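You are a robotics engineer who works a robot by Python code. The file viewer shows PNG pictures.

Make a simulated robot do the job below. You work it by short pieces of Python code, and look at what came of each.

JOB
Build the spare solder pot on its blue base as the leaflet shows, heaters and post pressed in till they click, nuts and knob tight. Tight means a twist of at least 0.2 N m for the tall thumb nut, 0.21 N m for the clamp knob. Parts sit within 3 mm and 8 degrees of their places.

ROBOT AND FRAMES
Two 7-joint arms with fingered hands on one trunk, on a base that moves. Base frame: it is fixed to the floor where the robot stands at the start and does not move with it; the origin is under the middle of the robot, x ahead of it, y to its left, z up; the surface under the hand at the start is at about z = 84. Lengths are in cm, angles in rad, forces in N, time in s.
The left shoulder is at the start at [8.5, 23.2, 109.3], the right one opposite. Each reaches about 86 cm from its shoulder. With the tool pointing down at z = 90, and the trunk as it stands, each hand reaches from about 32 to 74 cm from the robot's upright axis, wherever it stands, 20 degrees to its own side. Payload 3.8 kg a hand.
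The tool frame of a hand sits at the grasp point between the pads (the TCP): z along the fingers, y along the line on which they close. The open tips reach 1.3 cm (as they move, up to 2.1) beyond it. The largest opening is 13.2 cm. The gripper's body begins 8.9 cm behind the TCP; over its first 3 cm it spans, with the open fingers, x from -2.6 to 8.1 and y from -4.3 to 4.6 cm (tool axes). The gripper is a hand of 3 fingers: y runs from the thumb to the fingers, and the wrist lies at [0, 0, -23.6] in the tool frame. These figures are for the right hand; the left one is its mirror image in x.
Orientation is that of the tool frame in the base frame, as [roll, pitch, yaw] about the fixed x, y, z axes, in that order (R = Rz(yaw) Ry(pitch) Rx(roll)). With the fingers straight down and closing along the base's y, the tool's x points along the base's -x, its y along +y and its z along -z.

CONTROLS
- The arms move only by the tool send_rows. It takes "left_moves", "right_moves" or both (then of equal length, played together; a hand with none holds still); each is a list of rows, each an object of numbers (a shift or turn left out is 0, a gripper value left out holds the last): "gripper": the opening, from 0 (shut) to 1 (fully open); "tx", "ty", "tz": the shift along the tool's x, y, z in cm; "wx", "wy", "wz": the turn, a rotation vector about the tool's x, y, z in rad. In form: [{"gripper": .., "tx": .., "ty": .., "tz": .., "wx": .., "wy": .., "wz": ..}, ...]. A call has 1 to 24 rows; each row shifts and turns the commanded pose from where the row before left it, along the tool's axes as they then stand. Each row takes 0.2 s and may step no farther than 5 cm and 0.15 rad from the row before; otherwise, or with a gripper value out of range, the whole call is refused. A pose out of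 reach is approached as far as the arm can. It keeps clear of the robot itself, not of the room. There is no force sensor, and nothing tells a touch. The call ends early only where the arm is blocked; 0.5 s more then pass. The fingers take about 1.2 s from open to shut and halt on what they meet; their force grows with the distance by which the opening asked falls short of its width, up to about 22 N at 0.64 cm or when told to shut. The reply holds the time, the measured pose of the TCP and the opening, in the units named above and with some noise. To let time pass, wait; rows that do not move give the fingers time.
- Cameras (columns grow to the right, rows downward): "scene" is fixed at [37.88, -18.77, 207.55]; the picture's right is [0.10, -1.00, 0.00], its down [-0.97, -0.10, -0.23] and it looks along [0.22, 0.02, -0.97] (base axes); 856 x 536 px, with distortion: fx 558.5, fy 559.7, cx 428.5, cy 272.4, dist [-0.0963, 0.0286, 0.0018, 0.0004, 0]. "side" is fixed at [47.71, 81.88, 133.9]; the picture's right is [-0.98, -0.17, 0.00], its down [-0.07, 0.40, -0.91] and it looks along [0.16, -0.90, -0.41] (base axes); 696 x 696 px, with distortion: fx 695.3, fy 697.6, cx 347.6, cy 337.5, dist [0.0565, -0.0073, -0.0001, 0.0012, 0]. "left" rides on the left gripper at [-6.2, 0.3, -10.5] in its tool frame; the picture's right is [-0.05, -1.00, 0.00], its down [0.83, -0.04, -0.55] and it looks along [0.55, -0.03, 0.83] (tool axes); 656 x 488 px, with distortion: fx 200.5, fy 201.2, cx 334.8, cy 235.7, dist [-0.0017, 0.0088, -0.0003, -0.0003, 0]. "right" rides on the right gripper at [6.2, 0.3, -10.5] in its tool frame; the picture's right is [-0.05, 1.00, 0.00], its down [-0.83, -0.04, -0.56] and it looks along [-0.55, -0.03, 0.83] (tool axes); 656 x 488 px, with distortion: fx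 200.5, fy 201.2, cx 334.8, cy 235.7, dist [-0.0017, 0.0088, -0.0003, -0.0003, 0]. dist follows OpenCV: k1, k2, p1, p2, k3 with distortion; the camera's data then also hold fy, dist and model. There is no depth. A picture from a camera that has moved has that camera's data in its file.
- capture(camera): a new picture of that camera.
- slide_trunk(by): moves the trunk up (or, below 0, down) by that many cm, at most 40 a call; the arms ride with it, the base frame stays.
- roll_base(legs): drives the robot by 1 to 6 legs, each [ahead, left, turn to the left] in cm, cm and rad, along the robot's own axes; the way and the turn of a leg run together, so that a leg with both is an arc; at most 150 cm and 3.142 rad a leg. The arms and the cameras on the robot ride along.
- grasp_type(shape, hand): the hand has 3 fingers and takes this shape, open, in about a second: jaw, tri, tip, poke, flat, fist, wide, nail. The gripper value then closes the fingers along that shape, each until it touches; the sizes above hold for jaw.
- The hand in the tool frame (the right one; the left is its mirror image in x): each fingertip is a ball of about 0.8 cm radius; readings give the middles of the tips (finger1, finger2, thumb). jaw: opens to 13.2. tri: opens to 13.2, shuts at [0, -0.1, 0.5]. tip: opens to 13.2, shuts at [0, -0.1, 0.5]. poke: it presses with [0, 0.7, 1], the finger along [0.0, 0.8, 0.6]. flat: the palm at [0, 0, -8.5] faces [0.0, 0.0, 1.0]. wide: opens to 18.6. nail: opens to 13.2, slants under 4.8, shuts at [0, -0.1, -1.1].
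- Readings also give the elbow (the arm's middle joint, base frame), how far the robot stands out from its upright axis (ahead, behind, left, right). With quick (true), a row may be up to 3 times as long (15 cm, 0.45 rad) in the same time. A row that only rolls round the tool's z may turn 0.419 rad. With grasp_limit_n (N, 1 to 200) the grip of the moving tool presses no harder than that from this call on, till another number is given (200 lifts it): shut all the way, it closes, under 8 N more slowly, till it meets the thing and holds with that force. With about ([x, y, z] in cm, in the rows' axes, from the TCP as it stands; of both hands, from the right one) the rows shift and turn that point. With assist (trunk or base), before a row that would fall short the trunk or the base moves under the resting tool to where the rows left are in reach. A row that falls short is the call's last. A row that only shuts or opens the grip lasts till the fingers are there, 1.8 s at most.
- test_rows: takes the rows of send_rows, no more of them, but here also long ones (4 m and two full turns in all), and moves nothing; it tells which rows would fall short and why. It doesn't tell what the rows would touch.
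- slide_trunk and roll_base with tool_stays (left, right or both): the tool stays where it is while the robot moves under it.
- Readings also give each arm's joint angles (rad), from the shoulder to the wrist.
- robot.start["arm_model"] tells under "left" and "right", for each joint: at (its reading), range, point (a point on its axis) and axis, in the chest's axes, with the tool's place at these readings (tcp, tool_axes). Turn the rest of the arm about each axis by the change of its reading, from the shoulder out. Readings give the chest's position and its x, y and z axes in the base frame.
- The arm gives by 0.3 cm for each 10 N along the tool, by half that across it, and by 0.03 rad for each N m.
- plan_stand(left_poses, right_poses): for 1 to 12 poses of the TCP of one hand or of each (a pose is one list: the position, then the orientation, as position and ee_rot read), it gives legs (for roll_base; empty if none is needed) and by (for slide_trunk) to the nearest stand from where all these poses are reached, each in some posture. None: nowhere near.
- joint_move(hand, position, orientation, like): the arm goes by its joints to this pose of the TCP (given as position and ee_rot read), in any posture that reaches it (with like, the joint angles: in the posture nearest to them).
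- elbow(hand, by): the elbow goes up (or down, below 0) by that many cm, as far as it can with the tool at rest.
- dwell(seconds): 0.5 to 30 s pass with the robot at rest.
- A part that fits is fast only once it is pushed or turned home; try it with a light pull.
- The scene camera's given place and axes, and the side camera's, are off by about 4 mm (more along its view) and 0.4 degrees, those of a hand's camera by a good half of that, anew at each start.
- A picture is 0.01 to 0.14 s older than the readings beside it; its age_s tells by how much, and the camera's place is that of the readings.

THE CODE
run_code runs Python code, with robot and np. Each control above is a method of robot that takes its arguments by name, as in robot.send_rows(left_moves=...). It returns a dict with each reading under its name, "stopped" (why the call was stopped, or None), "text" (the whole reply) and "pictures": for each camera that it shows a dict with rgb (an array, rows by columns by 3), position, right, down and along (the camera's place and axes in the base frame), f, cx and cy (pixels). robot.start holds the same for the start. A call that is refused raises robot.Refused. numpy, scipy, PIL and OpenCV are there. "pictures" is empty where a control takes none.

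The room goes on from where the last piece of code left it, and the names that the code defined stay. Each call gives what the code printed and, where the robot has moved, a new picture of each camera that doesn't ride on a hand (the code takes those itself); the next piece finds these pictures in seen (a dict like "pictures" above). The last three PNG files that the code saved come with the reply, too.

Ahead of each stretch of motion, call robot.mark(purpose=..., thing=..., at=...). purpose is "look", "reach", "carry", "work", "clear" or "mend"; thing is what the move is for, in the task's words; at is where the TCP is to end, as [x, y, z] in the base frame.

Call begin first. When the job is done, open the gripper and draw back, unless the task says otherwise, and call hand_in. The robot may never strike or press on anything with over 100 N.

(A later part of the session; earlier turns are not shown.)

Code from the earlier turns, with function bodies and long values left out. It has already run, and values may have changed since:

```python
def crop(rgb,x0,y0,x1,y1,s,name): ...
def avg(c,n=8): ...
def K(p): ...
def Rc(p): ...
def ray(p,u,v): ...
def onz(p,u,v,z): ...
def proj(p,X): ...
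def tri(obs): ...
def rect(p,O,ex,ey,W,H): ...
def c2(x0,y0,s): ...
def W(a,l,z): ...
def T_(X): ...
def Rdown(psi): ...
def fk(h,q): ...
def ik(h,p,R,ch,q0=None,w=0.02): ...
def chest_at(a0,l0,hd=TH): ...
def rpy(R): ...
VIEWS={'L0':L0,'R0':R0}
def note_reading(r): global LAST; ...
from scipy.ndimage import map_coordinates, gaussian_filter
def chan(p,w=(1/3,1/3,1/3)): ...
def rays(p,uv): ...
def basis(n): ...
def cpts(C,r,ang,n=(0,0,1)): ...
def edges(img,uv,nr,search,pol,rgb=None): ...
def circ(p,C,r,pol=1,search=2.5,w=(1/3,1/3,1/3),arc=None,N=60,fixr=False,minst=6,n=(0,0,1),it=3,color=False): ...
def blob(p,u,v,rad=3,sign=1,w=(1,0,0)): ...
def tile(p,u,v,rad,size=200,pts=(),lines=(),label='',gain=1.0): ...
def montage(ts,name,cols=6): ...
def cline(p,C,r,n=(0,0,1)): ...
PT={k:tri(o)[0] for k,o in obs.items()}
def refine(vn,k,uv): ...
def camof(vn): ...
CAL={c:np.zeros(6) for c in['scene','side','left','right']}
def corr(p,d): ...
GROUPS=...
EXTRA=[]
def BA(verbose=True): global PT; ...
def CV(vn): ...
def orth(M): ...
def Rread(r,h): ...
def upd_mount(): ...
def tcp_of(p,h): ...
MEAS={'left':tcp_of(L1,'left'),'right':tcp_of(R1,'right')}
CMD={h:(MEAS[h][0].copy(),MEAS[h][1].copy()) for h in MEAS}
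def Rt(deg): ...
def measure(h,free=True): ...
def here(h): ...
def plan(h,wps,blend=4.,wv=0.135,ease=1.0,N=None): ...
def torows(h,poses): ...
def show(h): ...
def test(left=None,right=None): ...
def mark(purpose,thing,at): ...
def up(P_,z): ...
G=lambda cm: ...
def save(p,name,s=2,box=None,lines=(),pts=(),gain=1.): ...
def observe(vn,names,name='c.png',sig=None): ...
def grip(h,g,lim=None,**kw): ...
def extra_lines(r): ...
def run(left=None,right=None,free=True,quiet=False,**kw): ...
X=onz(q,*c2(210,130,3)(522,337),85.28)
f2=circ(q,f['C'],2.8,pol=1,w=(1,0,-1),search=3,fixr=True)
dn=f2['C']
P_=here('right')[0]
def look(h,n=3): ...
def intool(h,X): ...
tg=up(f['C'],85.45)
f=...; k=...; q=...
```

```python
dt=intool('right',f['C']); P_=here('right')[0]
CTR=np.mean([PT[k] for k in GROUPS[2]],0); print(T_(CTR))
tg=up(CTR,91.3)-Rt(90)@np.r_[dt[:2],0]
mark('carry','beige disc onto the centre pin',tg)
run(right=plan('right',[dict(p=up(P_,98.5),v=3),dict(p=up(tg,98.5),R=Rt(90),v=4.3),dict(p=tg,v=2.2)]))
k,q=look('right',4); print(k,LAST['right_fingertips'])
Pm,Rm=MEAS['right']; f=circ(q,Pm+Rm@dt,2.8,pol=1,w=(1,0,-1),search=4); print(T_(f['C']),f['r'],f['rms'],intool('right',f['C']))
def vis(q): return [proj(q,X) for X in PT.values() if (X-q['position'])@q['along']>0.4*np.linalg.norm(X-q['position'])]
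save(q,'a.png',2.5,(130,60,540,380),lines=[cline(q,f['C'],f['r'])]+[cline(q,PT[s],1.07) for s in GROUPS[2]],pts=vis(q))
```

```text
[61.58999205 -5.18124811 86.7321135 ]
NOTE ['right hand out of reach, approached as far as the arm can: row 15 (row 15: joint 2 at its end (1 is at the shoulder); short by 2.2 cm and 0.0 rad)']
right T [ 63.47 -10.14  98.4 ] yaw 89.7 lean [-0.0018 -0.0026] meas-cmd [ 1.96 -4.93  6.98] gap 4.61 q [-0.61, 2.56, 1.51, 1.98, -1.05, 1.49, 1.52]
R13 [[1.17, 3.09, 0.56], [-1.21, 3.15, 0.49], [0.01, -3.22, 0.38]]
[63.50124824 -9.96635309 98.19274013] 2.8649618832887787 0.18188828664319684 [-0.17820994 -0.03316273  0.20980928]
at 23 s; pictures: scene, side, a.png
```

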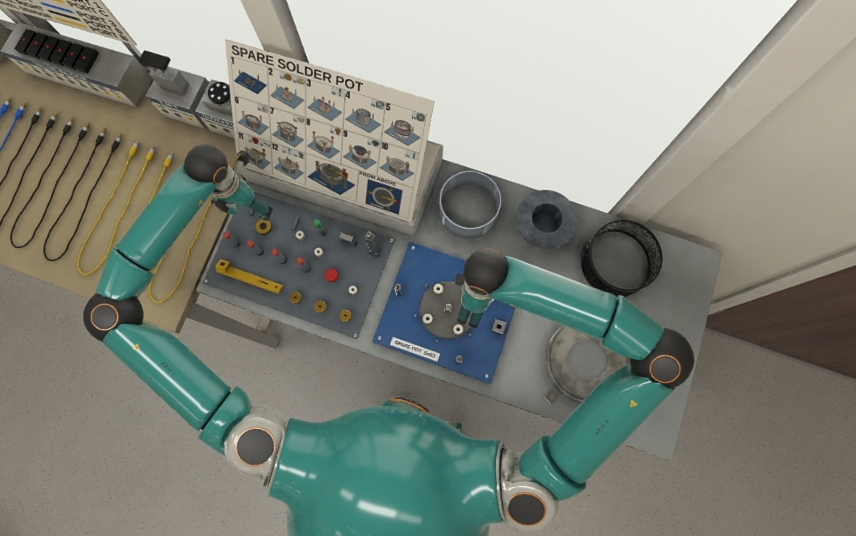

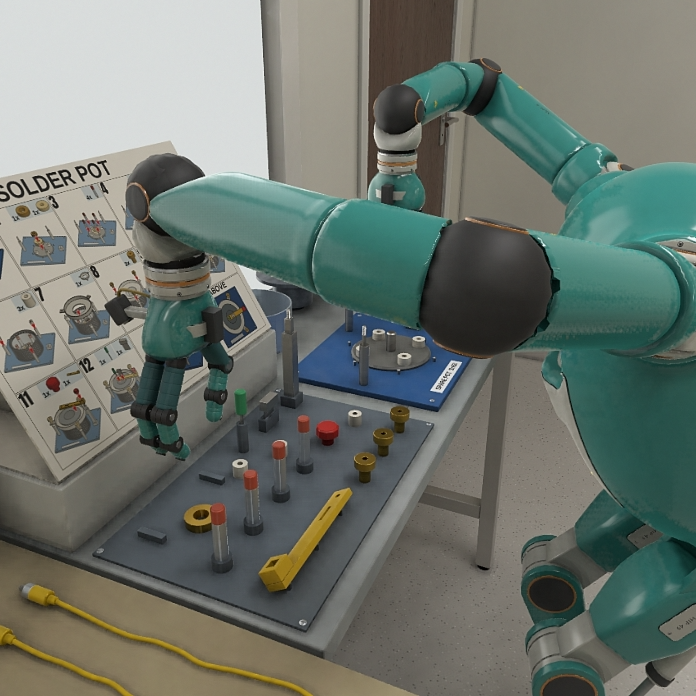

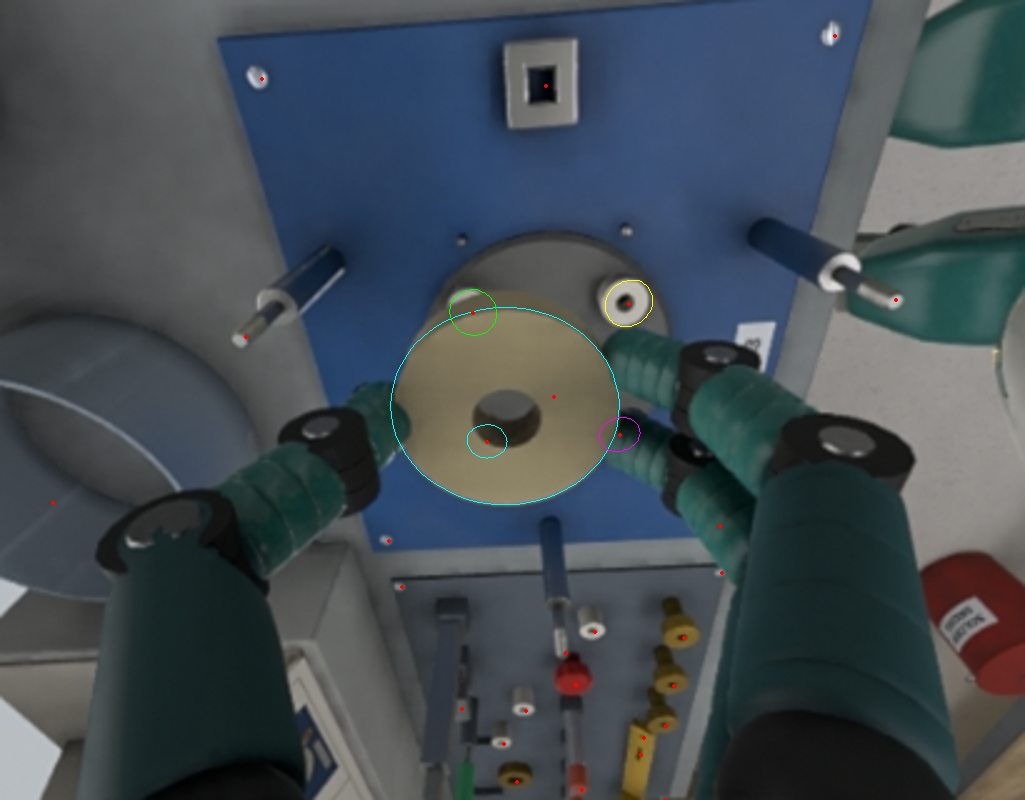

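```python
def chest(): return (np.array(LAST['chest position']),orth(np.array(LAST['chest axes']).T))
ch=chest(); q0=np.array(LAST['right_joint angles'])
print(T_(ch[0]+ch[1]@fk('right',q0)[0]))
for zt in (99,104):
  for seed in ([2.5,1.1,-1.5,1.9,-1.1,1.5,1.5],[2.0,1.2,-1.3,1.9,-1.3,1.2,1.5]):
    q1,e,mg=ik('right',up(tg,zt),Rt(90),ch,q0=np.array(seed)); print(zt,np.round(q1,2),e)
    for s in np.linspace(0,1,7):
        P_,R_,pts=fk('right',q0+(q1-q0)*s); print('   ',np.round(T_(ch[0]+ch[1]@P_),1),np.round(T_(ch[1]@R_[:,2]),2),np.round(T_(ch[0]+ch[1]@pts[3]),0))
```

```text
[ 63.46945451 -10.17978292  98.28722777]
99 [ 2.38  1.08 -1.38  2.09 -1.11  1.54  1.77] 0.00024103669966718048
    [ 63.5 -10.2  98.3] [-0. -0. -1.] [ 59. -40. 123.]
    [ 69.2 -20.7 103.5] [ 0.17 -0.02 -0.98] [ 52. -47. 126.]
    [ 70.8 -27.7 104.6] [ 0.2   0.12 -0.97] [ 48. -54. 121.]
    [ 71.1 -26.6 101.9] [ 0.13  0.32 -0.94] [ 50. -56. 114.]
    [ 69.7 -18.4  99.9] [-0.03  0.42 -0.91] [ 57. -53. 110.]
    [65.4 -9.3 99.4] [-0.14  0.3  -0.94] [ 64. -45. 113.]
    [61.5 -5.3 99. ] [-0.  0. -1.] [ 65. -35. 122.]
99 [ 2.37  1.08 -1.37  2.09 -1.11  1.55  1.77] 0.00024880489674952266
    [ 63.5 -10.2  98.3] [-0. -0. -1.] [ 59. -40. 123.]
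    [ 69.2 -20.8 103.5] [ 0.17 -0.02 -0.98] [ 52. -47. 126.]
    [ 70.8 -27.7 104.6] [ 0.2   0.12 -0.97] [ 48. -54. 121.]
    [ 71.1 -26.7 101.9] [ 0.13  0.32 -0.94] [ 50. -56. 114.]
    [ 69.7 -18.5  99.8] [-0.03  0.42 -0.91] [ 57. -53. 110.]
    [65.4 -9.4 99.4] [-0.13  0.3  -0.94] [ 64. -45. 113.]
    [61.5 -5.3 99. ] [-0.  0. -1.] [ 65. -35. 122.]
104 [ 2.47  1.08 -1.35  2.   -1.01  1.63  1.73] 0.0002785194629259801
    [ 63.5 -10.2  98.3] [-0. -0. -1.] [ 59. -40. 123.]
    [ 69.1 -20.7 104.4] [ 0.17 -0.01 -0.98] [ 52. -47. 126.]
    [ 70.6 -27.6 106.2] [ 0.2   0.14 -0.97] [ 48. -54. 122.]
    [ 70.9 -26.7 104.3] [ 0.12  0.35 -0.93] [ 50. -56. 115.]
    [ 69.7 -18.8 103. ] [-0.05  0.45 -0.89] [ 57. -52. 111.]
    [ 65.6  -9.8 103.4] [-0.15  0.31 -0.94] [ 63. -44. 115.]
    [ 61.5  -5.3 104. ] [-0.  0. -1.] [ 64. -35. 124.]
104 [ 2.46  1.08 -1.33  2.   -1.01  1.64  1.73] 0.00029154333848654653
    [ 63.5 -10.2  98.3] [-0. -0. -1.] [ 59. -40. 123.]
    [ 69.1 -20.7 104.4] [ 0.17 -0.01 -0.98] [ 52. -47. 126.]
    [ 70.6 -27.7 106.2] [ 0.2   0.14 -0.97] [ 48. -54. 122.]
    [ 70.9 -26.8 104.3] [ 0.12  0.35 -0.93] [ 50. -56. 115.]
    [ 69.7 -18.8 103. ] [-0.04  0.44 -0.89] [ 57. -52. 111.]
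    [ 65.6  -9.8 103.4] [-0.15  0.31 -0.94] [ 63. -44. 114.]
    [ 61.5  -5.3 104. ] [-0.  0. -1.] [ 64. -35. 124.]
at 23 s; pictures: none, as the robot has not moved
```

```python
def jmove(h,P_,R_,like):
    r=note_reading(robot.joint_move(hand=h,position=[float(x) for x in P_],orientation=[float(x) for x in rpy(R_)],like=[float(x) for x in like]))
    print(extra_lines(r)); CMD[h]=(np.array(P_,float),R_.copy()); measure(h); show(h); return r
mark('mend','beige disc: shoulder posture that reaches the centre pin',up(tg,100))
r=jmove('right',up(tg,100),Rt(90),[2.4,1.08,-1.37,2.07,-1.09,1.56,1.76])
if not r['stopped']:
    ka,qa=look('right',3)
    mark('carry','beige disc onto the centre pin',tg)
    run(right=plan('right',[dict(p=tg,R=Rt(90),v=2.2)]))
    k,q=look('right',4); print(ka,k,LAST['right_fingertips'])
    Pm,Rm=MEAS['right']; f=circ(q,Pm+Rm@dt,2.8,pol=1,w=(1,0,-1),search=4); print(T_(f['C']),f['r'],f['rms'],intool('right',f['C']))
    save(q,'a.png',2,(90,20,580,400),lines=[cline(q,f['C'],f['r'])]+[cline(q,PT[s],1.07) for s in GROUPS[2]],pts=vis(q))
```

```text
Traceback (most recent call last):
  File "code20", line 6, in <module>
    r=jmove('right',up(tg,100),Rt(90),[2.4,1.08,-1.37,2.07,-1.09,1.56,1.76])
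  File "code20", line 3, in jmove
    r=note_reading(robot.joint_move(hand=h,position=[float(x) for x in P_],orientation=[float(x) for x in rpy(R_)],like=[float(x) for x in like]))
                   ~~~~~~~~~~~~~~~~^^^^^^^^^^^^^^^^^^^^^^^^^^^^^^^^^^^^^^^^^^^^^^^^^^^^^^^^^^^^^^^^^^^^^^^^^^^^^^^^^^^^^^^^^^^^^^^^^^^^^^^^^^^^^^
Refused: it found no way there; nothing moved
at 23 s; pictures: scene, side
```

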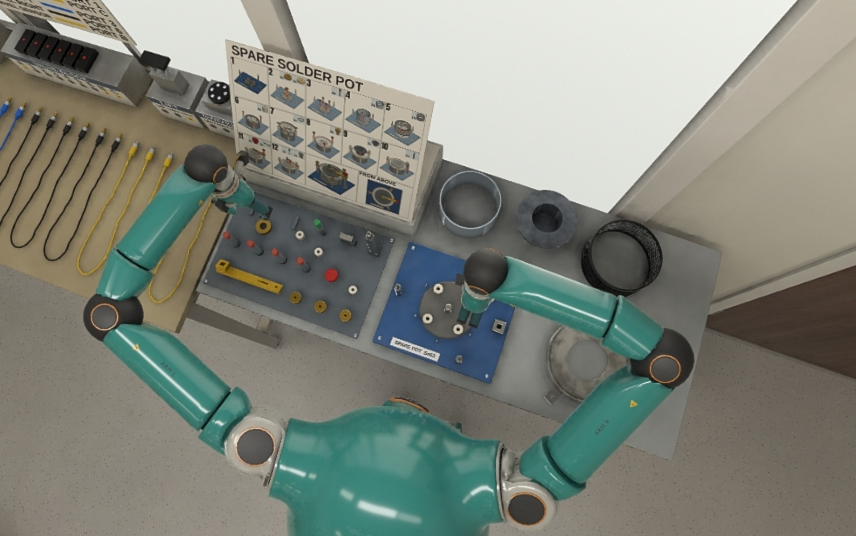

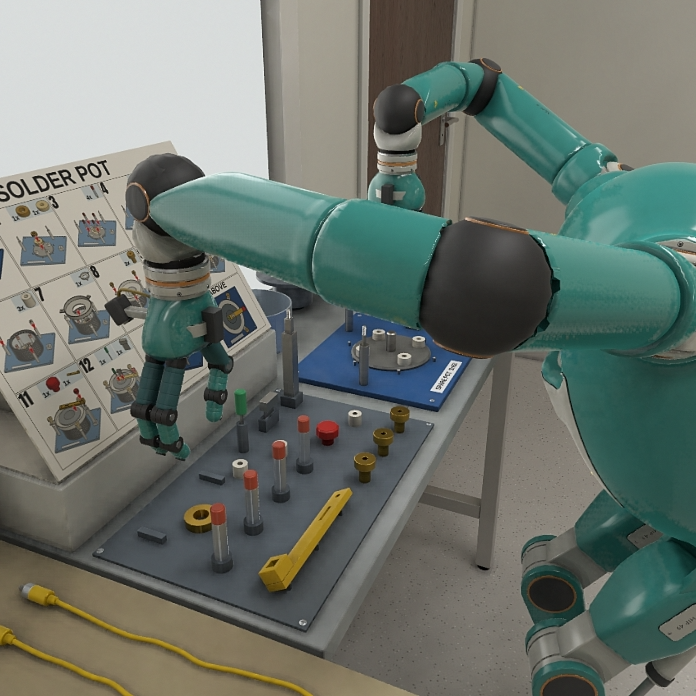

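```python
def stray(h,q0,q1):
    ch=chest(); X=np.array([ch[0]+ch[1]@fk(h,q0+(q1-q0)*s)[0] for s in np.linspace(0,1,21)]); a,b=X[0],X[-1]
    t=np.clip((X-a)@(b-a)/max(1e-6,(b-a)@(b-a)),0,1); return np.linalg.norm(X-(a+t[:,None]*(b-a)),axis=1).max(),X[:,2].min()
cands=[]
for T3 in [(61.6,-5.3,102),(63,-10,102),(64,-14,102),(66,-18,102),(68,-24,103)]:
    for seed in ([2.4,1.1,-1.4,2,-1.1,1.5,1.7],[2.7,1.2,-1.8,2,-1.0,1.5,1.5],[2.1,1.1,-1.0,2,-1.1,1.7,1.9]):
        q1,e,mg=ik('right',W(*T3),Rt(90),ch,q0=np.array(seed),w=0.004)
        print(T3,np.round(q1,2),round(e,2),np.round(stray('right',q0,q1),1)); cands.append((T3,q1,stray('right',q0,q1)))
```

```text
(61.6, -5.3, 102) [ 2.43  1.08 -1.35  2.04 -1.05  1.6   1.74] 0.0 [20.7 98.3]
(61.6, -5.3, 102) [ 2.55  1.1  -1.5   2.04 -1.    1.52  1.7 ] 0.0 [20.2 98.3]
(61.6, -5.3, 102) [ 2.41  1.08 -1.33  2.04 -1.06  1.61  1.75] 0.0 [20.8 98.3]
(63, -10, 102) [ 2.4   1.24 -1.34  2.1  -1.05  1.63  1.66] 0.0 [20.2 98.3]
(63, -10, 102) [ 2.51  1.25 -1.48  2.1  -1.02  1.57  1.62] 0.0 [20.  98.3]
(63, -10, 102) [ 2.38  1.23 -1.32  2.1  -1.05  1.64  1.66] 0.0 [20.2 98.3]
(64, -14, 102) [ 2.37  1.36 -1.33  2.13 -1.05  1.66  1.57] 0.0 [16.5 98.3]
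(64, -14, 102) [ 2.5   1.38 -1.49  2.14 -1.02  1.6   1.53] 0.0 [16.4 98.3]
(64, -14, 102) [ 2.34  1.36 -1.3   2.13 -1.05  1.67  1.57] 0.0 [16.6 98.3]
(66, -18, 102) [ 2.33  1.48 -1.32  2.12 -1.07  1.7   1.44] 0.0 [13.3 98.3]
(66, -18, 102) [ 2.41  1.49 -1.43  2.12 -1.06  1.66  1.42] 0.0 [13.3 98.3]
(66, -18, 102) [ 2.3   1.48 -1.29  2.12 -1.07  1.71  1.44] 0.0 [13.3 98.3]
(68, -24, 103) [ 2.28  1.64 -1.29  2.08 -1.08  1.77  1.25] 0.0 [ 9.2 98.3]
(68, -24, 103) [ 2.35  1.64 -1.37  2.08 -1.08  1.75  1.24] 0.0 [ 9.3 98.3]
(68, -24, 103) [ 2.25  1.64 -1.25  2.08 -1.09  1.78  1.25] 0.0 [ 9.2 98.3]
at 23 s; pictures: none, as the robot has not moved
```

```python
done=False
for T3,q1,st in [cands[6],cands[9],cands[12]]:
    try:
        mark('mend','beige disc: shoulder posture that reaches the centre pin',W(*T3))
        r=jmove('right',W(*T3),Rt(90),q1); done=True; break
    except robot.Refused as e: print(T3,e)
if done and not r['stopped'] and LAST['right_joint angles'][0]>1.5:
    ka,qa=look('right',3)
    mark('carry','beige disc onto the centre pin',tg)
    run(right=plan('right',[dict(p=up(tg,98.5),R=Rt(90),v=3),dict(p=tg,v=2.2)]))
    k,q=look('right',4); print(ka,k,LAST['right_fingertips'])
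    Pm,Rm=MEAS['right']; f=circ(q,Pm+Rm@dt,2.8,pol=1,w=(1,0,-1),search=4); print(T_(f['C']),f['r'],f['rms'],intool('right',f['C']))
    save(q,'a.png',2,(90,20,580,400),lines=[cline(q,f['C'],f['r'])]+[cline(q,PT[s],1.07) for s in GROUPS[2]],pts=vis(q))
```

```text
(64, -14, 102) it found no way there; nothing moved
(66, -18, 102) it found no way there; nothing moved
(68, -24, 103) it found no way there; nothing moved
at 23 s; pictures: scene, side
```

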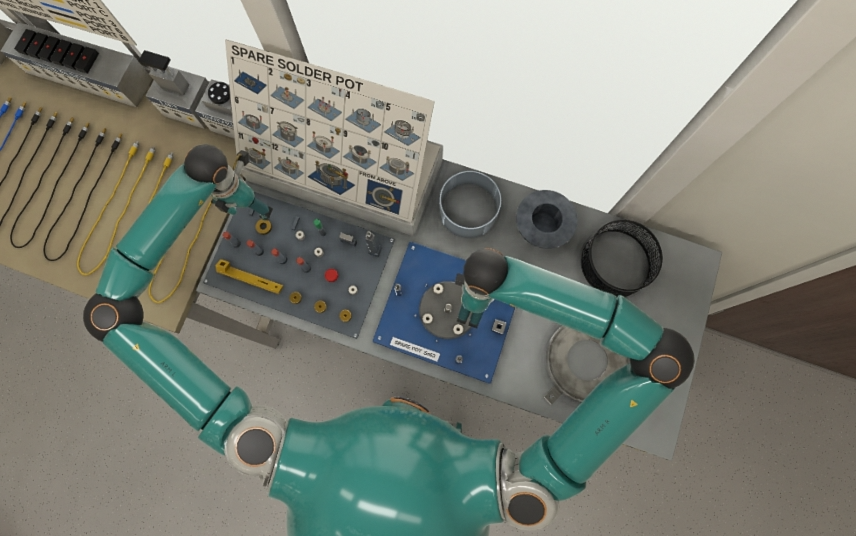

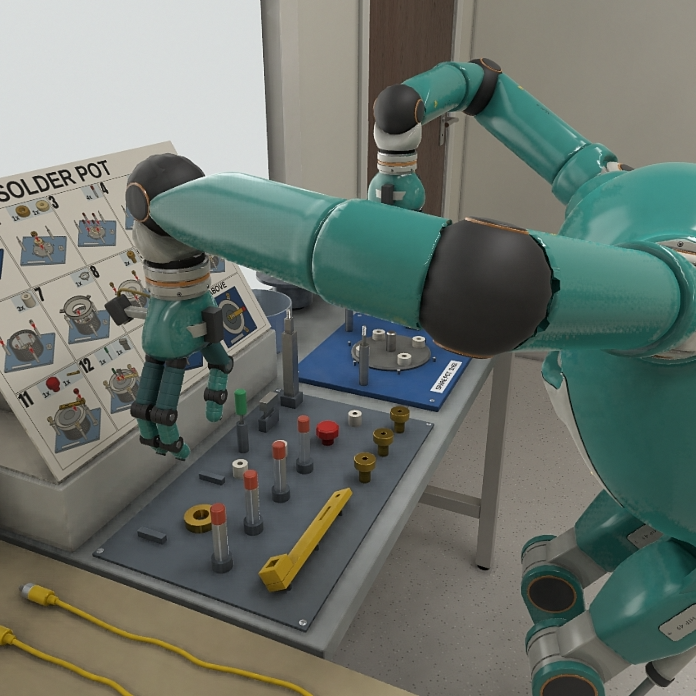

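```python
done=False
for T3 in [(64,-14,108),(66,-20,110),(68,-28,108),(68,-35,104)]:
    q1,e,mg=ik('right',W(*T3),Rt(90),ch,q0=np.array([2.4,1.4,-1.4,2,-1.1,1.5,1.5]),w=0.004); print(T3,np.round(q1,2),np.round(stray('right',q0,q1),1))
    try:
        mark('mend','beige disc: shoulder posture that reaches the centre pin',W(*T3))
        r=jmove('right',W(*T3),Rt(90),q1); done=True; break
    except robot.Refused as e: print(T3,e)
if not done:
    Pm,Rm=MEAS['right']; t=Rm.T@(tg-Pm)
    print(robot.test_rows(right_moves=[dict(tx=t[0],ty=t[1],tz=t[2])])['text'])
```

```text
(64, -14, 108) [ 2.48  1.34 -1.31  2.01 -0.95  1.78  1.54] [16.5 98.3]
(64, -14, 108) it found no way there; nothing moved
(66, -20, 110) [ 2.48  1.49 -1.3   1.96 -0.95  1.89  1.37] [12.  98.3]
(66, -20, 110) it found no way there; nothing moved
(68, -28, 108) [ 2.37  1.71 -1.27  1.97 -1.03  1.92  1.14] [ 6.6 98.3]
(68, -28, 108) it found no way there; nothing moved
(68, -35, 104) [ 1.88  1.92 -0.91  2.02 -1.09  1.87  0.92] [ 5.2 98.3]
[]
right T [ 68.06 -35.09 104.03] yaw 89.9 lean [ 0.002  -0.0015] meas-cmd [ 0.06 -0.09  0.03] gap 4.61 q [1.39, 1.92, -0.42, 2.0, -1.08, 1.86, 0.92]
at 28 s; pictures: scene, side
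```

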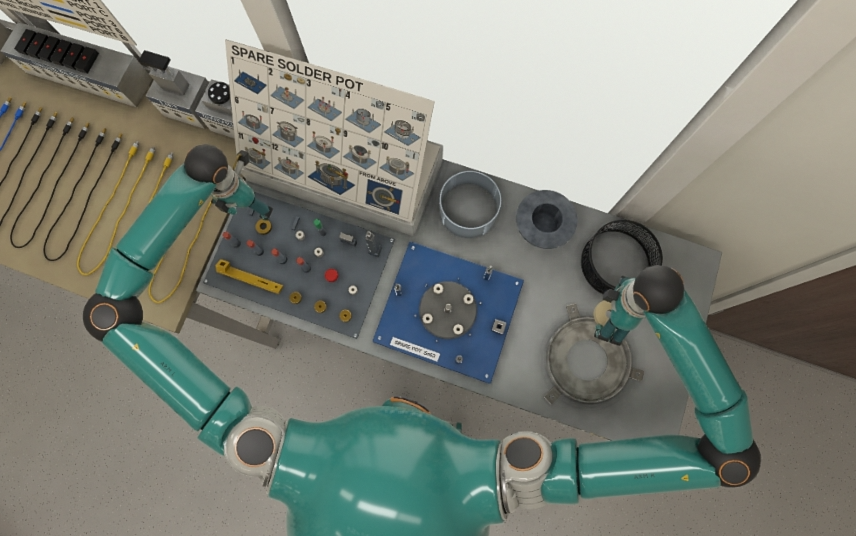

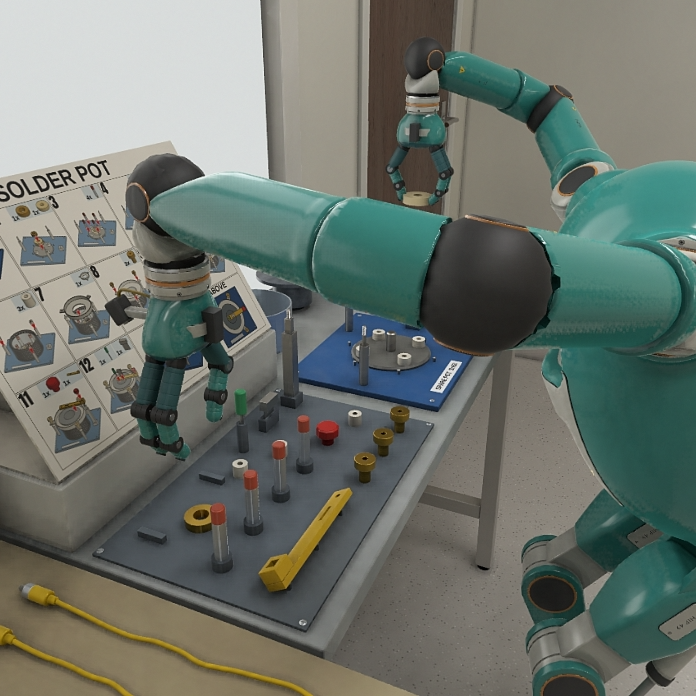

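```python
def reach_ok(h,p):
    q=p if len(p)<=24 else [p[i] for i in np.unique(np.linspace(0,len(p)-1,24).round().astype(int))]
    t=robot.test_rows(**{h+'_moves':torows(h,q)})['text']
    if not t.startswith('every row'): print(t); return False
    return True
pr=plan('right',[dict(p=up(tg,99),R=Rt(90),v=3.5),dict(p=tg,v=2.2)])
if reach_ok('right',pr):
    mark('carry','beige disc onto the centre pin',tg)
    run(right=pr)
    k,q=look('right',4); print(k,LAST['right_fingertips'])
    Pm,Rm=MEAS['right']; f=circ(q,Pm+Rm@dt,2.8,pol=1,w=(1,0,-1),search=4); print(T_(f['C']),f['r'],f['rms'],intool('right',f['C']))
    save(q,'a.png',2,(90,20,580,400),lines=[cline(q,f['C'],f['r'])]+[cline(q,PT[s],1.07) for s in GROUPS[2]],pts=vis(q))
```

```text
right T [61.39 -5.25 91.26] yaw 89.9 lean [-0.0049 -0.0007] meas-cmd [-0.07 -0.01 -0.  ] gap 4.61 q [1.98, 0.99, -1.15, 2.17, -1.38, 1.65, 1.89]
R14 [[1.17, 3.09, 0.56], [-1.11, 3.09, 0.46], [0.01, -3.22, 0.38]]
[61.45276248 -5.0505657  91.05382141] 2.8423210314629146 0.10528244617269386 [-0.19564466 -0.06439689  0.20981843]
at 31 s; pictures: scene, side, a.png
```

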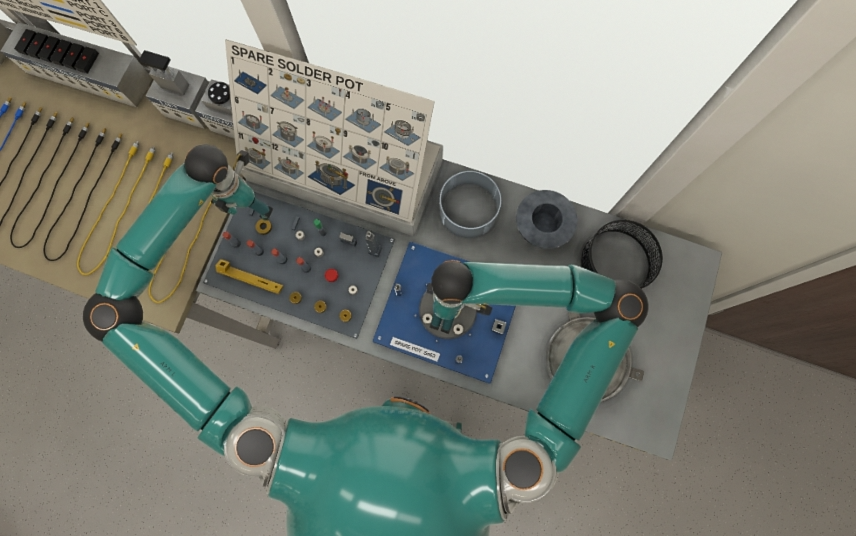

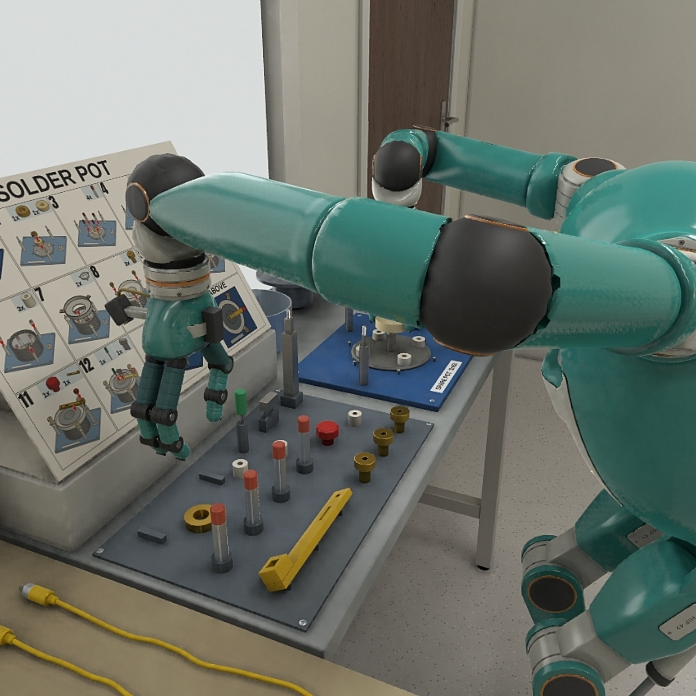

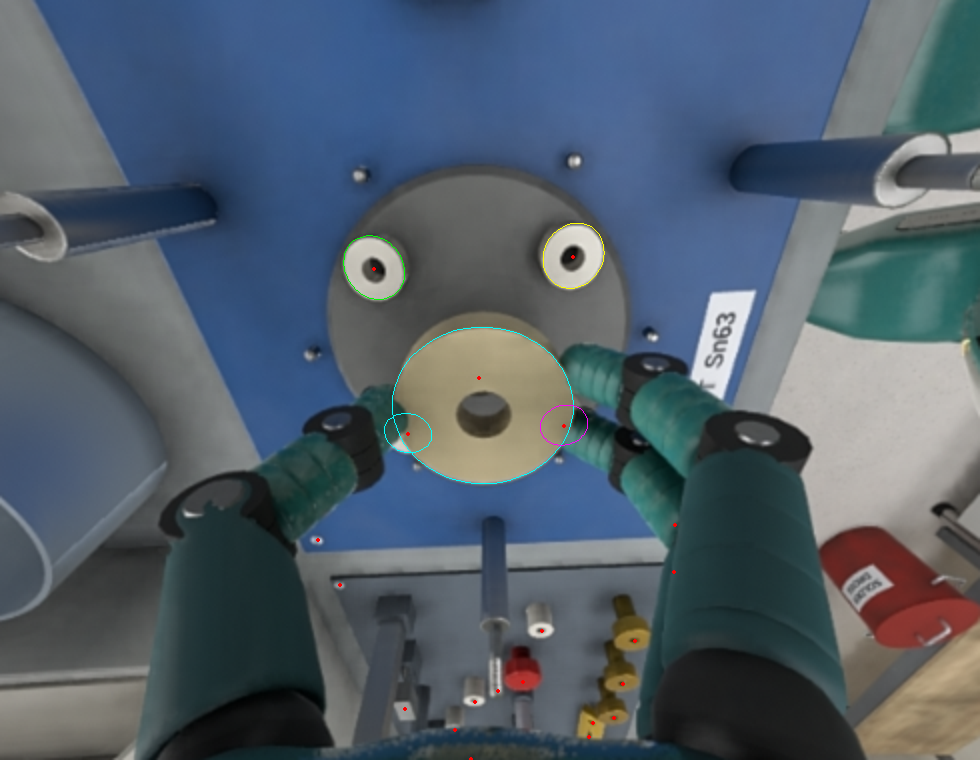

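```python
ts=observe('R13',['s_fr','b_fr','b_br','b_bl','t_br','n3','sp3'])+observe('R14',['s_fr','s_br','b_bl','t_br','n3','sp3'])+observe('R10',['disc2'])+observe('R11',['disc2'])
montage(ts,'a.png',8)
def sockgeo(D_,C):
    c=np.mean([D_[k] for k in GROUPS[2]],0); r=np.array([np.linalg.norm(D_[k]-c) for k in GROUPS[2]])
    return np.r_[(D_['s_fl']+D_['s_br']-D_['s_fr']-D_['s_bl'])[:2]/.01,(r-r.mean())/.01,(D_['pin']-c)[:2]/.01]
EXTRA.append(sockgeo)
V=BA()
for k in ['disc2','ring','pin','s_fl','s_br','t_bl','b_br']: print(k,np.round(T_(PT[k]),2))
print({v:np.round(V[v][:3],2).tolist() for v in V})
q=CV('R14'); Pm,Rm=MEAS['right']
for r_ in(2.78,2.8,2.83):
    best=None
    for dz in np.arange(-.3,.3,.03):
        f=circ(q,Pm+Rm@dt+[0,0,dz],2.8,pol=1,w=(1,0,-1),search=3,it=2)
        if best is None or abs(f['r']-r_)<abs(best['r']-r_): best=f
    print(r_,T_(best['C']),T_(best['C']-PT['pin']))
for v in('R2','R10','R11'): print(v,circ(CV(v),PT['disc' if v=='R2' else 'disc2'],2.8,w=(1,0,-1))['r'])
f=circ(q,up(PT['pin'],85.3),6.3,pol=1,w=(1,0,-1),search=4,arc=[(3.6,5.4)]);print(f['r'],T_(f['C']))
```

```text
chi2/dof 0.43
scene [-0.11 -0.36 -0.37] [ 0.0023 -0.008   0.0026] +- [0.2  0.28 0.18] [0.0022 0.0016 0.001 ]
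side [-0.02  0.03 -0.36] [-0.0024 -0.0009 -0.0014] +- [0.15 0.18 0.17] [0.0012 0.0013 0.0014]
left [ 0.22 -0.11  0.14] [-0.0031 -0.0027 -0.001 ] +- [0.08 0.11 0.13] [0.0016 0.0012 0.0011]
right [ 0.19 -0.12 -0.22] [-0.0051  0.0032  0.0006] +- [0.05 0.1  0.12] [0.0013 0.0011 0.0011]
outliers [('D', 'b_fr', [-0.1, 1.0]), ('L0', 'sp3', [0.1, -2.6])]
disc2 [ 78.47 -49.72  85.63]
ring [65.86 41.81 85.33]
pin [61.66 -5.15 88.64]
s_fl [58.11 -1.62 86.74]
s_br [65.2  -8.69 86.74]
t_bl [72.76 49.72 84.38]
b_br [ 72.59 -17.82  85.01]
{'L0': [-0.01, -0.03, 0.04], 'L1': [0.02, 0.03, -0.05], 'L2': [-0.01, -0.01, 0.02], 'R0': [0.03, 0.03, 0.03], 'R1': [-0.02, -0.05, -0.0], 'R10': [-0.01, 0.0, 0.0], 'R11': [0.01, -0.0, 0.0], 'R13': [0.08, 0.03, -0.0], 'R14': [-0.05, -0.02, -0.02], 'R2': [-0.03, 0.01, -0.01]}
2.78 [61.46007229 -5.20606456 91.32382141] [-0.19941487 -0.05472477  2.67967473]
2.8 [61.46424311 -5.15094809 91.23382141] [-1.95244047e-01  3.91701452e-04  2.58967473e+00]
2.83 [61.46972583 -5.07747781 91.11382141] [-0.18976132  0.07386198  2.46967473]
R2 2.8096251140502124
R10 2.727361348034467
R11 2.7450694847847985
6.477340476626666 [61.65108969 -5.15232799 85.3       ]
at 31 s; pictures: a.png
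```

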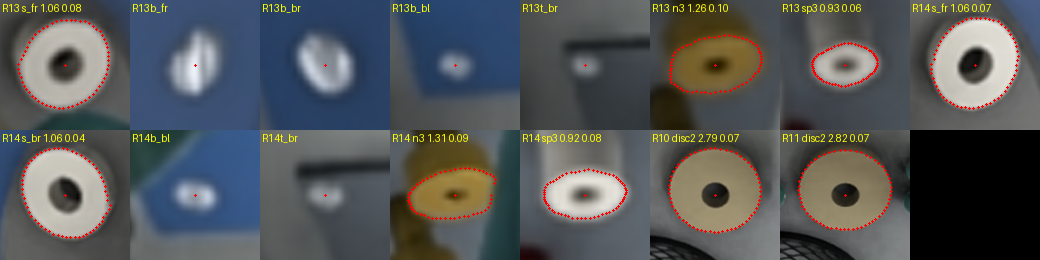

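```python
def rel(h,d,**k): return plan(h,[dict(d=d,**{a:b for a,b in k.items() if a in('v','g','R')})],ease=k.get('ease',0.5))
mark('carry','beige disc onto the centre pin',here('right')[0]+W(.19,0,-4.55))
run(right=plan('right',[dict(d=W(.19,0,-.8),v=.8,b=.2),dict(d=W(0,0,-1.3),v=.6)],ease=.5),free=False)
k,q=look('right'); Pm,Rm=MEAS['right']; f=circ(q,Pm+Rm@dt+[0,0,.15],2.8,pol=1,w=(1,0,-1),search=4); print(k,T_(f['C']),f['r'],f['rms'],intool('right',f['C']))
ims=[save(q,None,2.5,(210,130,460,330))]
if abs(f['r']-2.81)<.05 and abs((MEAS['right'][0]-CMD['right'][0])[2])<.2:
    run(right=rel('right',W(0,0,-2.45),v=.9),free=False)
    k,q=look('right'); Pm,Rm=MEAS['right']; f=circ(q,Pm+Rm@dt+[0,0,.15],2.8,pol=1,w=(1,0,-1),search=4); print(k,T_(f['C']),f['r'],f['rms'],intool('right',f['C']))
    ims.append(save(q,None,2.5,(210,130,460,330)))
montage(ims,'a.png'); print(LAST['right_fingertips'])
```

```text
right T [61.69 -5.41 89.1 ] yaw 90.0 lean [-0.0046  0.0005] meas-cmd [ 0.04 -0.18 -0.07] gap 4.61 q [1.94, 0.98, -1.17, 2.17, -1.44, 1.62, 1.88]
R15 [61.71541959 -5.28225255 89.041969  ] 2.804903966742375 0.2026226993734006 [-0.13254137 -0.02779635  0.06001484]
right T [61.63 -5.36 87.16] yaw 89.9 lean [-0.0028  0.0016] meas-cmd [-0.02 -0.13  0.44] gap 4.61 q [1.9, 0.97, -1.2, 2.18, -1.49, 1.6, 1.88]
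R16 [61.6745699  -5.22204547 87.09939543] 2.8105791800085855 0.16439889992254972 [-0.14029666 -0.0452551   0.05989153]
[[1.17, 3.09, 0.56], [-1.11, 3.09, 0.46], [0.01, -3.22, 0.38]]
at 34 s; pictures: scene, side, a.png
```

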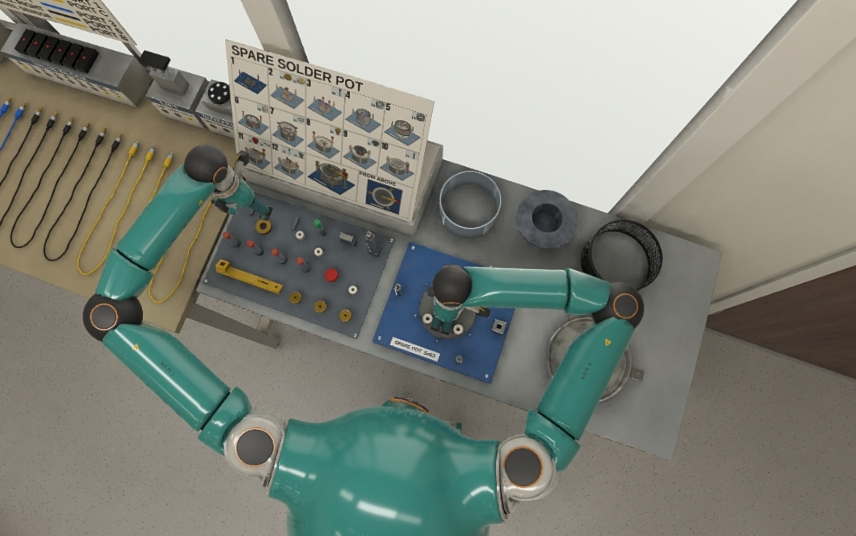

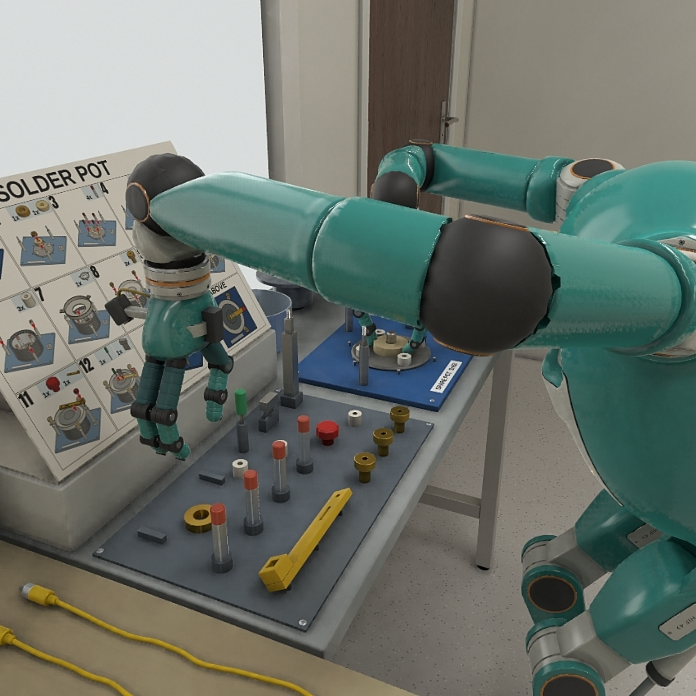

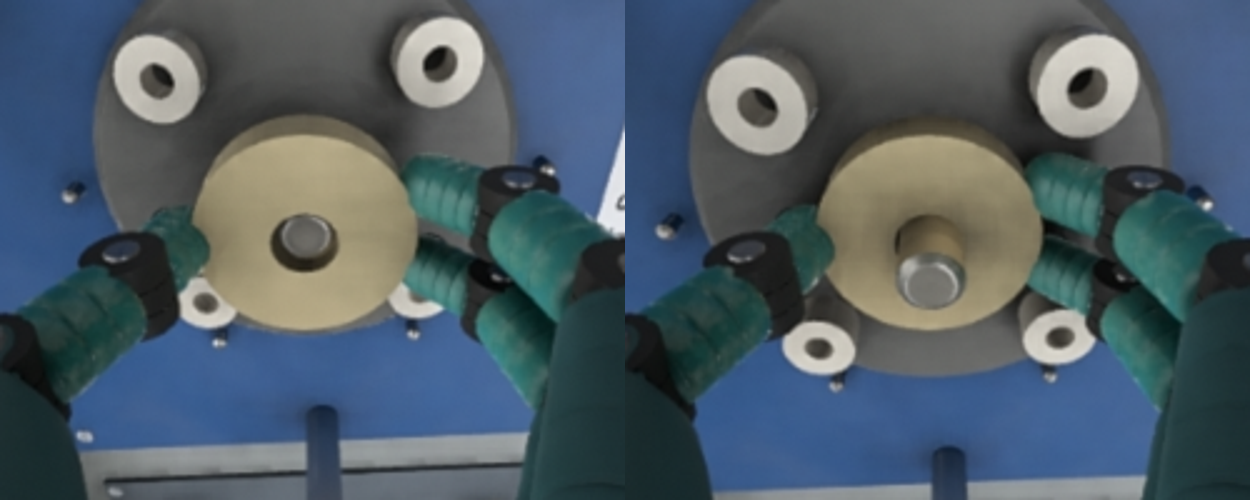

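```python
def arcz(q,C,r,arc,zs,**k):
    # height at which an arc of known centre and radius best matches an edge
    out=[]
    for z in zs:
        ang=np.linspace(*arc,25); uv=proj(q,cpts(up(C,z),r,ang)); u2=proj(q,cpts(up(C,z+.05),r,ang)); u1=proj(q,cpts(up(C,z-.05),r,ang))
        rgb=np.asarray(q['rgb'],float); g=[map_coordinates(rgb[...,c],[u2[:,1],u2[:,0]],order=1)-map_coordinates(rgb[...,c],[u1[:,1],u1[:,0]],order=1) for c in range(3)]
        out.append(np.linalg.norm(np.mean(g,1)))
    out=np.array(out); return [(round(zs[i],2),round(out[i],1)) for i in range(1,len(zs)-1) if out[i]>out[i-1] and out[i]>=out[i+1] and out[i]>.25*out.max()]
def toward(q,C): d=np.array(q['position'])-C; return np.arctan2(d[1],d[0])
a_=toward(q,f['C']); print('disc edges',arcz(q,f['C'],2.81,(a_-.4,a_+.4),np.arange(85,87.6,.02)))
for s in('s_fr','s_br'):
    a_=toward(q,PT[s]); print(s,arcz(q,PT[s],1.06,(a_-.6,a_+.6),np.arange(85,87.2,.02)))
DISCTOP=f['C'][2]
ql=corr(avg('left',2),CAL['left']); fr=circ(ql,PT['ring'],1.8,w=(1,0,-1)); print('ring',T_(fr['C']),fr['r'])
mark('clear','beige disc',W(72,-32,103))
run(right=rel('right',W(0,0,.45),g=G(6.6),v=1)+[],free=False,quiet=True)
pr=plan('right',[dict(d=W(0,0,11),v=3),dict(p=W(72,-32,103),v=4.3)])
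if np.linalg.norm(fr['C']-PT['ring'])<.3:
    mark('reach','brass ring',up(PT['ring'],88.3))
    run(plan('left',[dict(p=up(PT['ring'],88.3),R=Rt(0),v=1.5)]),pr)
    k,q=look('left'); fr=circ(q,PT['ring'],1.8,w=(1,0,-1)); print(k,'ring',T_(fr['C']),fr['r'],intool('left',fr['C']))
    save(q,'a.png',2.5,(170,100,500,340),lines=[cline(q,fr['C'],1.8)])
```

```text
disc edges [(np.float64(87.14), np.float64(45.0))]
s_fr [(np.float64(86.84), np.float64(45.8))]
s_br [(np.float64(86.68), np.float64(55.9))]
ring [65.87239315 41.80295489 85.33268289] 1.8232842810990837
left T [65.84 41.83 88.27] yaw -0.0 lean [ 0.0014 -0.0001] meas-cmd [ 0.11 -0.05  0.11] gap 5.53 q [2.02, 1.5, -1.56, 1.61, -1.34, 1.44, -1.28]
right T [ 72.25 -31.92 103.19] yaw 90.0 lean [-0.0067  0.0038] meas-cmd [0.18 0.07 0.19] gap 6.51 q [1.86, 1.75, -0.92, 1.91, -1.18, 1.88, 0.96]
L17 ring [65.79836363 41.65727115 85.33268289] 1.827949739985514 [ 0.04947655 -0.17085507  2.93872998]
at 37 s; pictures: scene, side, a.png
```

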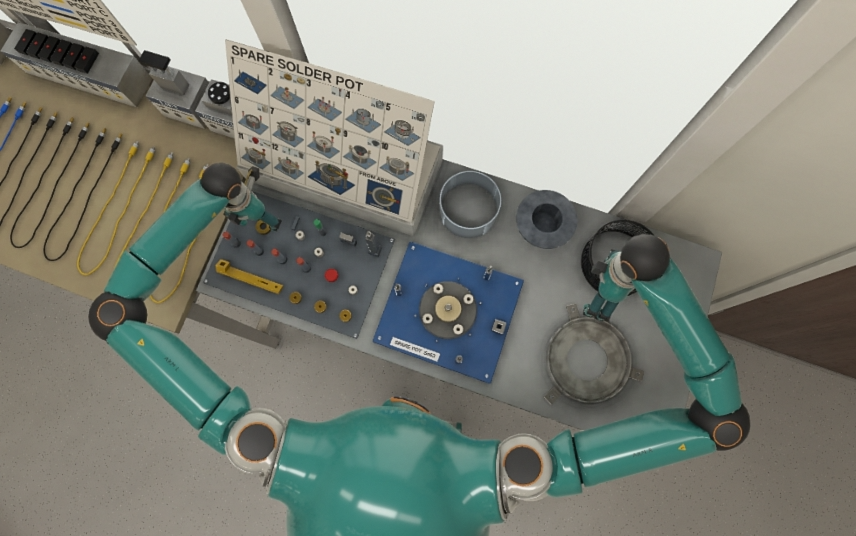

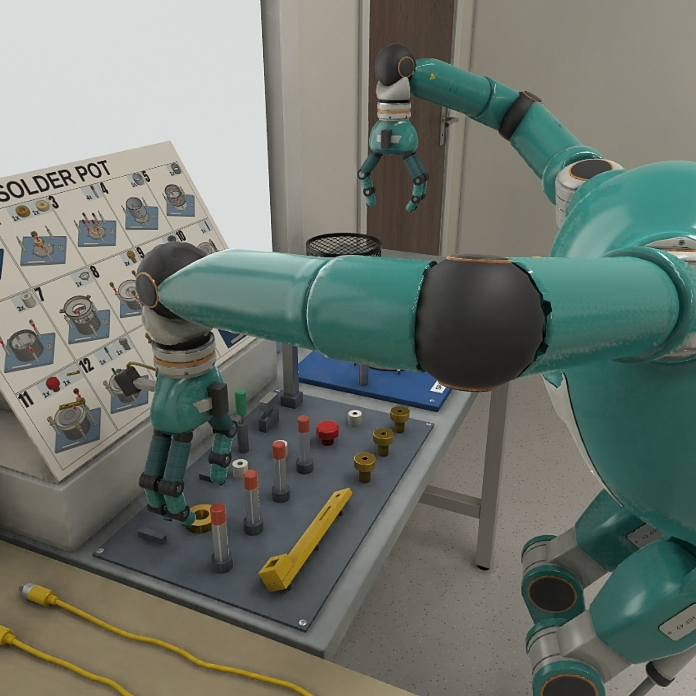

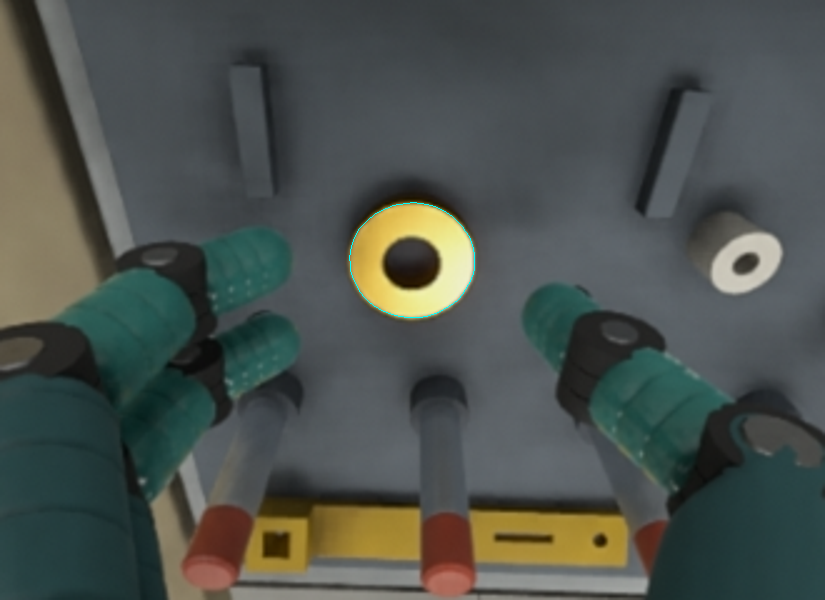

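```python
def tmove(h,dtool,**k): return rel(h,MEAS[h][1]@np.array(dtool,float),**k)
it_=intool('left',fr['C']); d=it_-np.array([0,.08,.3])
mark('reach','brass ring',MEAS['left'][0]+MEAS['left'][1]@d)
run(tmove('left',d,v=1.2),free=False)
k,q=look('left'); Pm,Rm=MEAS['left']; fr=circ(q,fr['C'],1.82,w=(1,0,-1)); print(k,'ring',T_(fr['C']),fr['r'],intool('left',fr['C']))
if fr['rms']<.25 and np.linalg.norm(intool('left',fr['C'])[:2])<.4:
    grip('left',0,lim=12); show('left')
    k2,q2=look('left'); fr=circ(q2,fr['C'],1.82,w=(1,0,-1)); print(k2,'ring',T_(fr['C']),fr['r'],intool('left',fr['C']))
    montage([save(v,None,2.5,(210,130,460,330)) for v in(q,q2)],'a.png')
```

```text
left T [65.81 41.68 85.7 ] yaw -0.0 lean [ 0.0001 -0.0001] meas-cmd [0.11 0.06 0.18] gap 5.5 q [1.97, 1.49, -1.56, 1.62, -1.36, 1.39, -1.27]
L18 ring [65.8219153  41.77417496 85.33268289] 1.8298516680772383 [-0.01654017  0.09436847  0.36692311]
left gap 4.23 tips [[-1.24, 2.81, 0.47], [1.26, 2.88, 0.53], [0.06, -3.03, 0.46]]
left T [65.85 41.7  85.7 ] yaw -0.0 lean [0.001  0.0005] meas-cmd [0.16 0.07 0.18] gap 4.23 q [1.97, 1.49, -1.56, 1.62, -1.36, 1.39, -1.27]
L19 ring [65.77922819 41.65997492 85.33268289] 1.8314664827949219 [ 0.07503515 -0.03787634  0.37084571]
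at 39 s; pictures: scene, side, a.png
```

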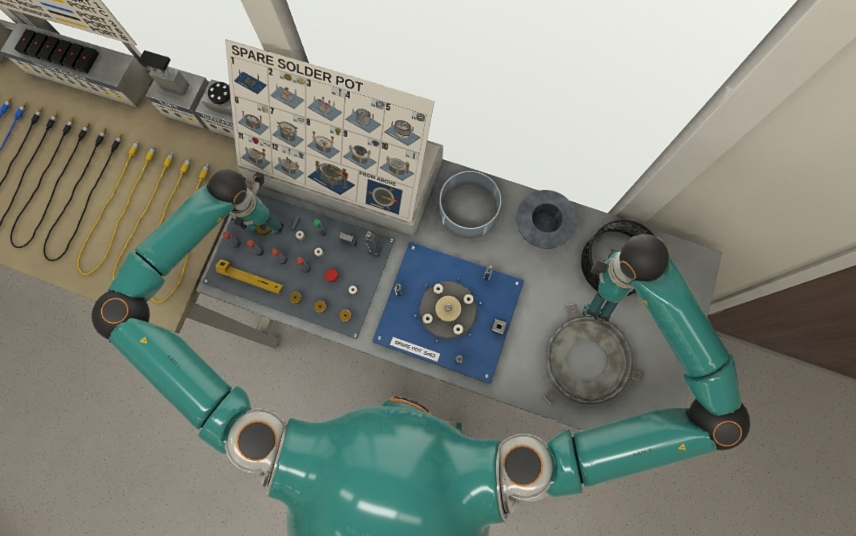

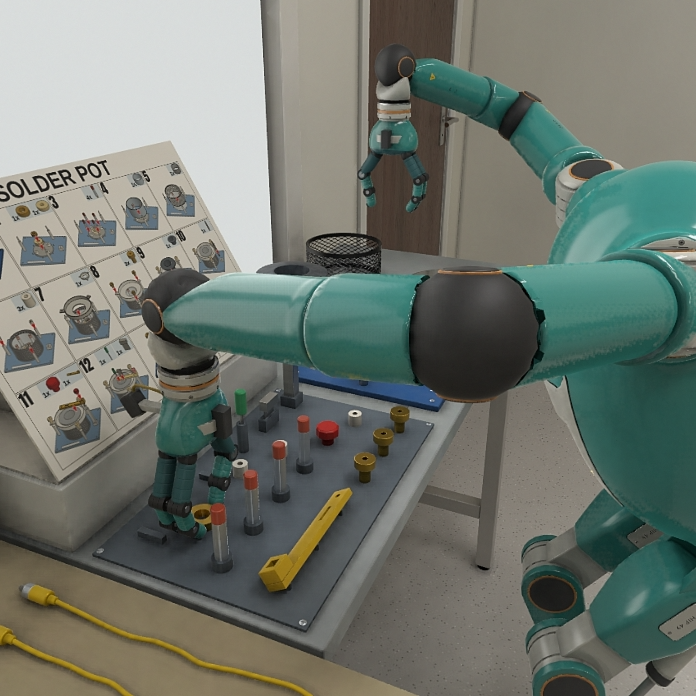

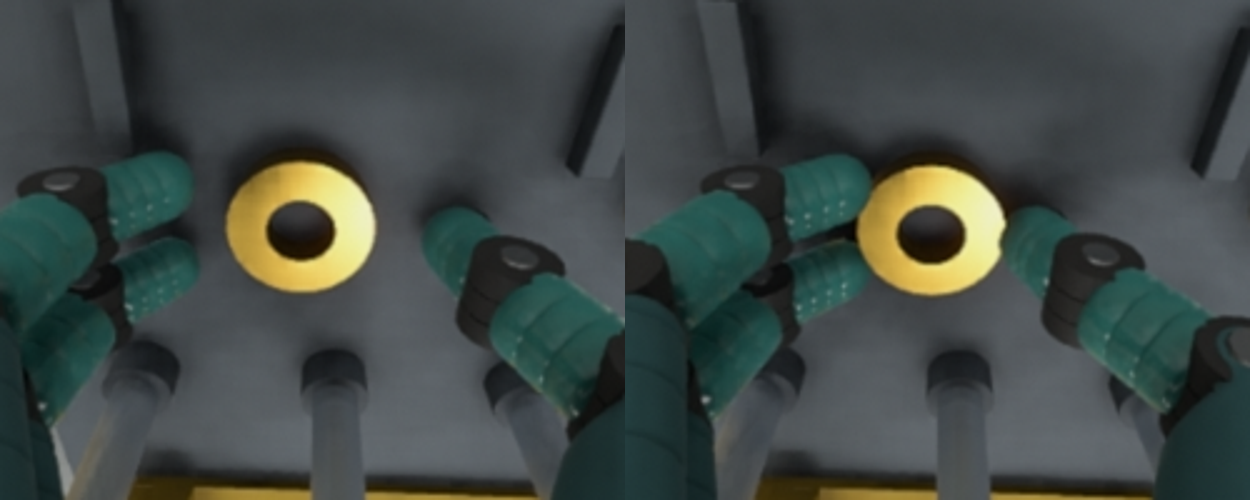

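```python
dt=intool('left',fr['C']); P_=here('left')[0]
tg=up(PT['pin'],90.7)-Rt(0)@np.r_[dt[:2],0]
pl_=plan('left',[dict(d=W(0,0,1.2),v=1,b=0),dict(p=up(P_,98),v=3.2),dict(p=W(62,20,98),v=4.3,b=8),dict(p=up(tg,98),R=Rt(0),v=4.3,b=3),dict(p=tg,v=2.2)])
mark('carry','brass ring onto the centre pin',tg)
run(pl_)
k,q=look('left',4); print(k,LAST['left_fingertips'])
Pm,Rm=MEAS['left']; fr=circ(q,Pm+Rm@dt,1.82,pol=1,w=(1,0,-1),search=4); print(T_(fr['C']),fr['r'],fr['rms'],intool('left',fr['C']))
save(q,'a.png',2,(90,20,580,400),lines=[cline(q,fr['C'],fr['r'])]+[cline(q,PT[s],1.07) for s in GROUPS[2]],pts=vis(q))
```

```text
left T [61.85 -4.98 90.58] yaw -0.0 lean [ 0.0007 -0.0011] meas-cmd [ 0.22  0.09 -0.01] gap 2.65 q [2.38, 0.56, -1.53, 1.79, -1.24, 1.36, -0.13]
L20 [[-1.2, 2.15, 0.49], [1.15, 2.15, 0.5], [0.1, -2.24, 0.45]]
[61.8161337  -4.99411445 90.2048873 ] 1.83001601540372 0.21885493811897655 [ 0.03566475 -0.01130134  0.37084591]
at 44 s; pictures: scene, side, a.png
```

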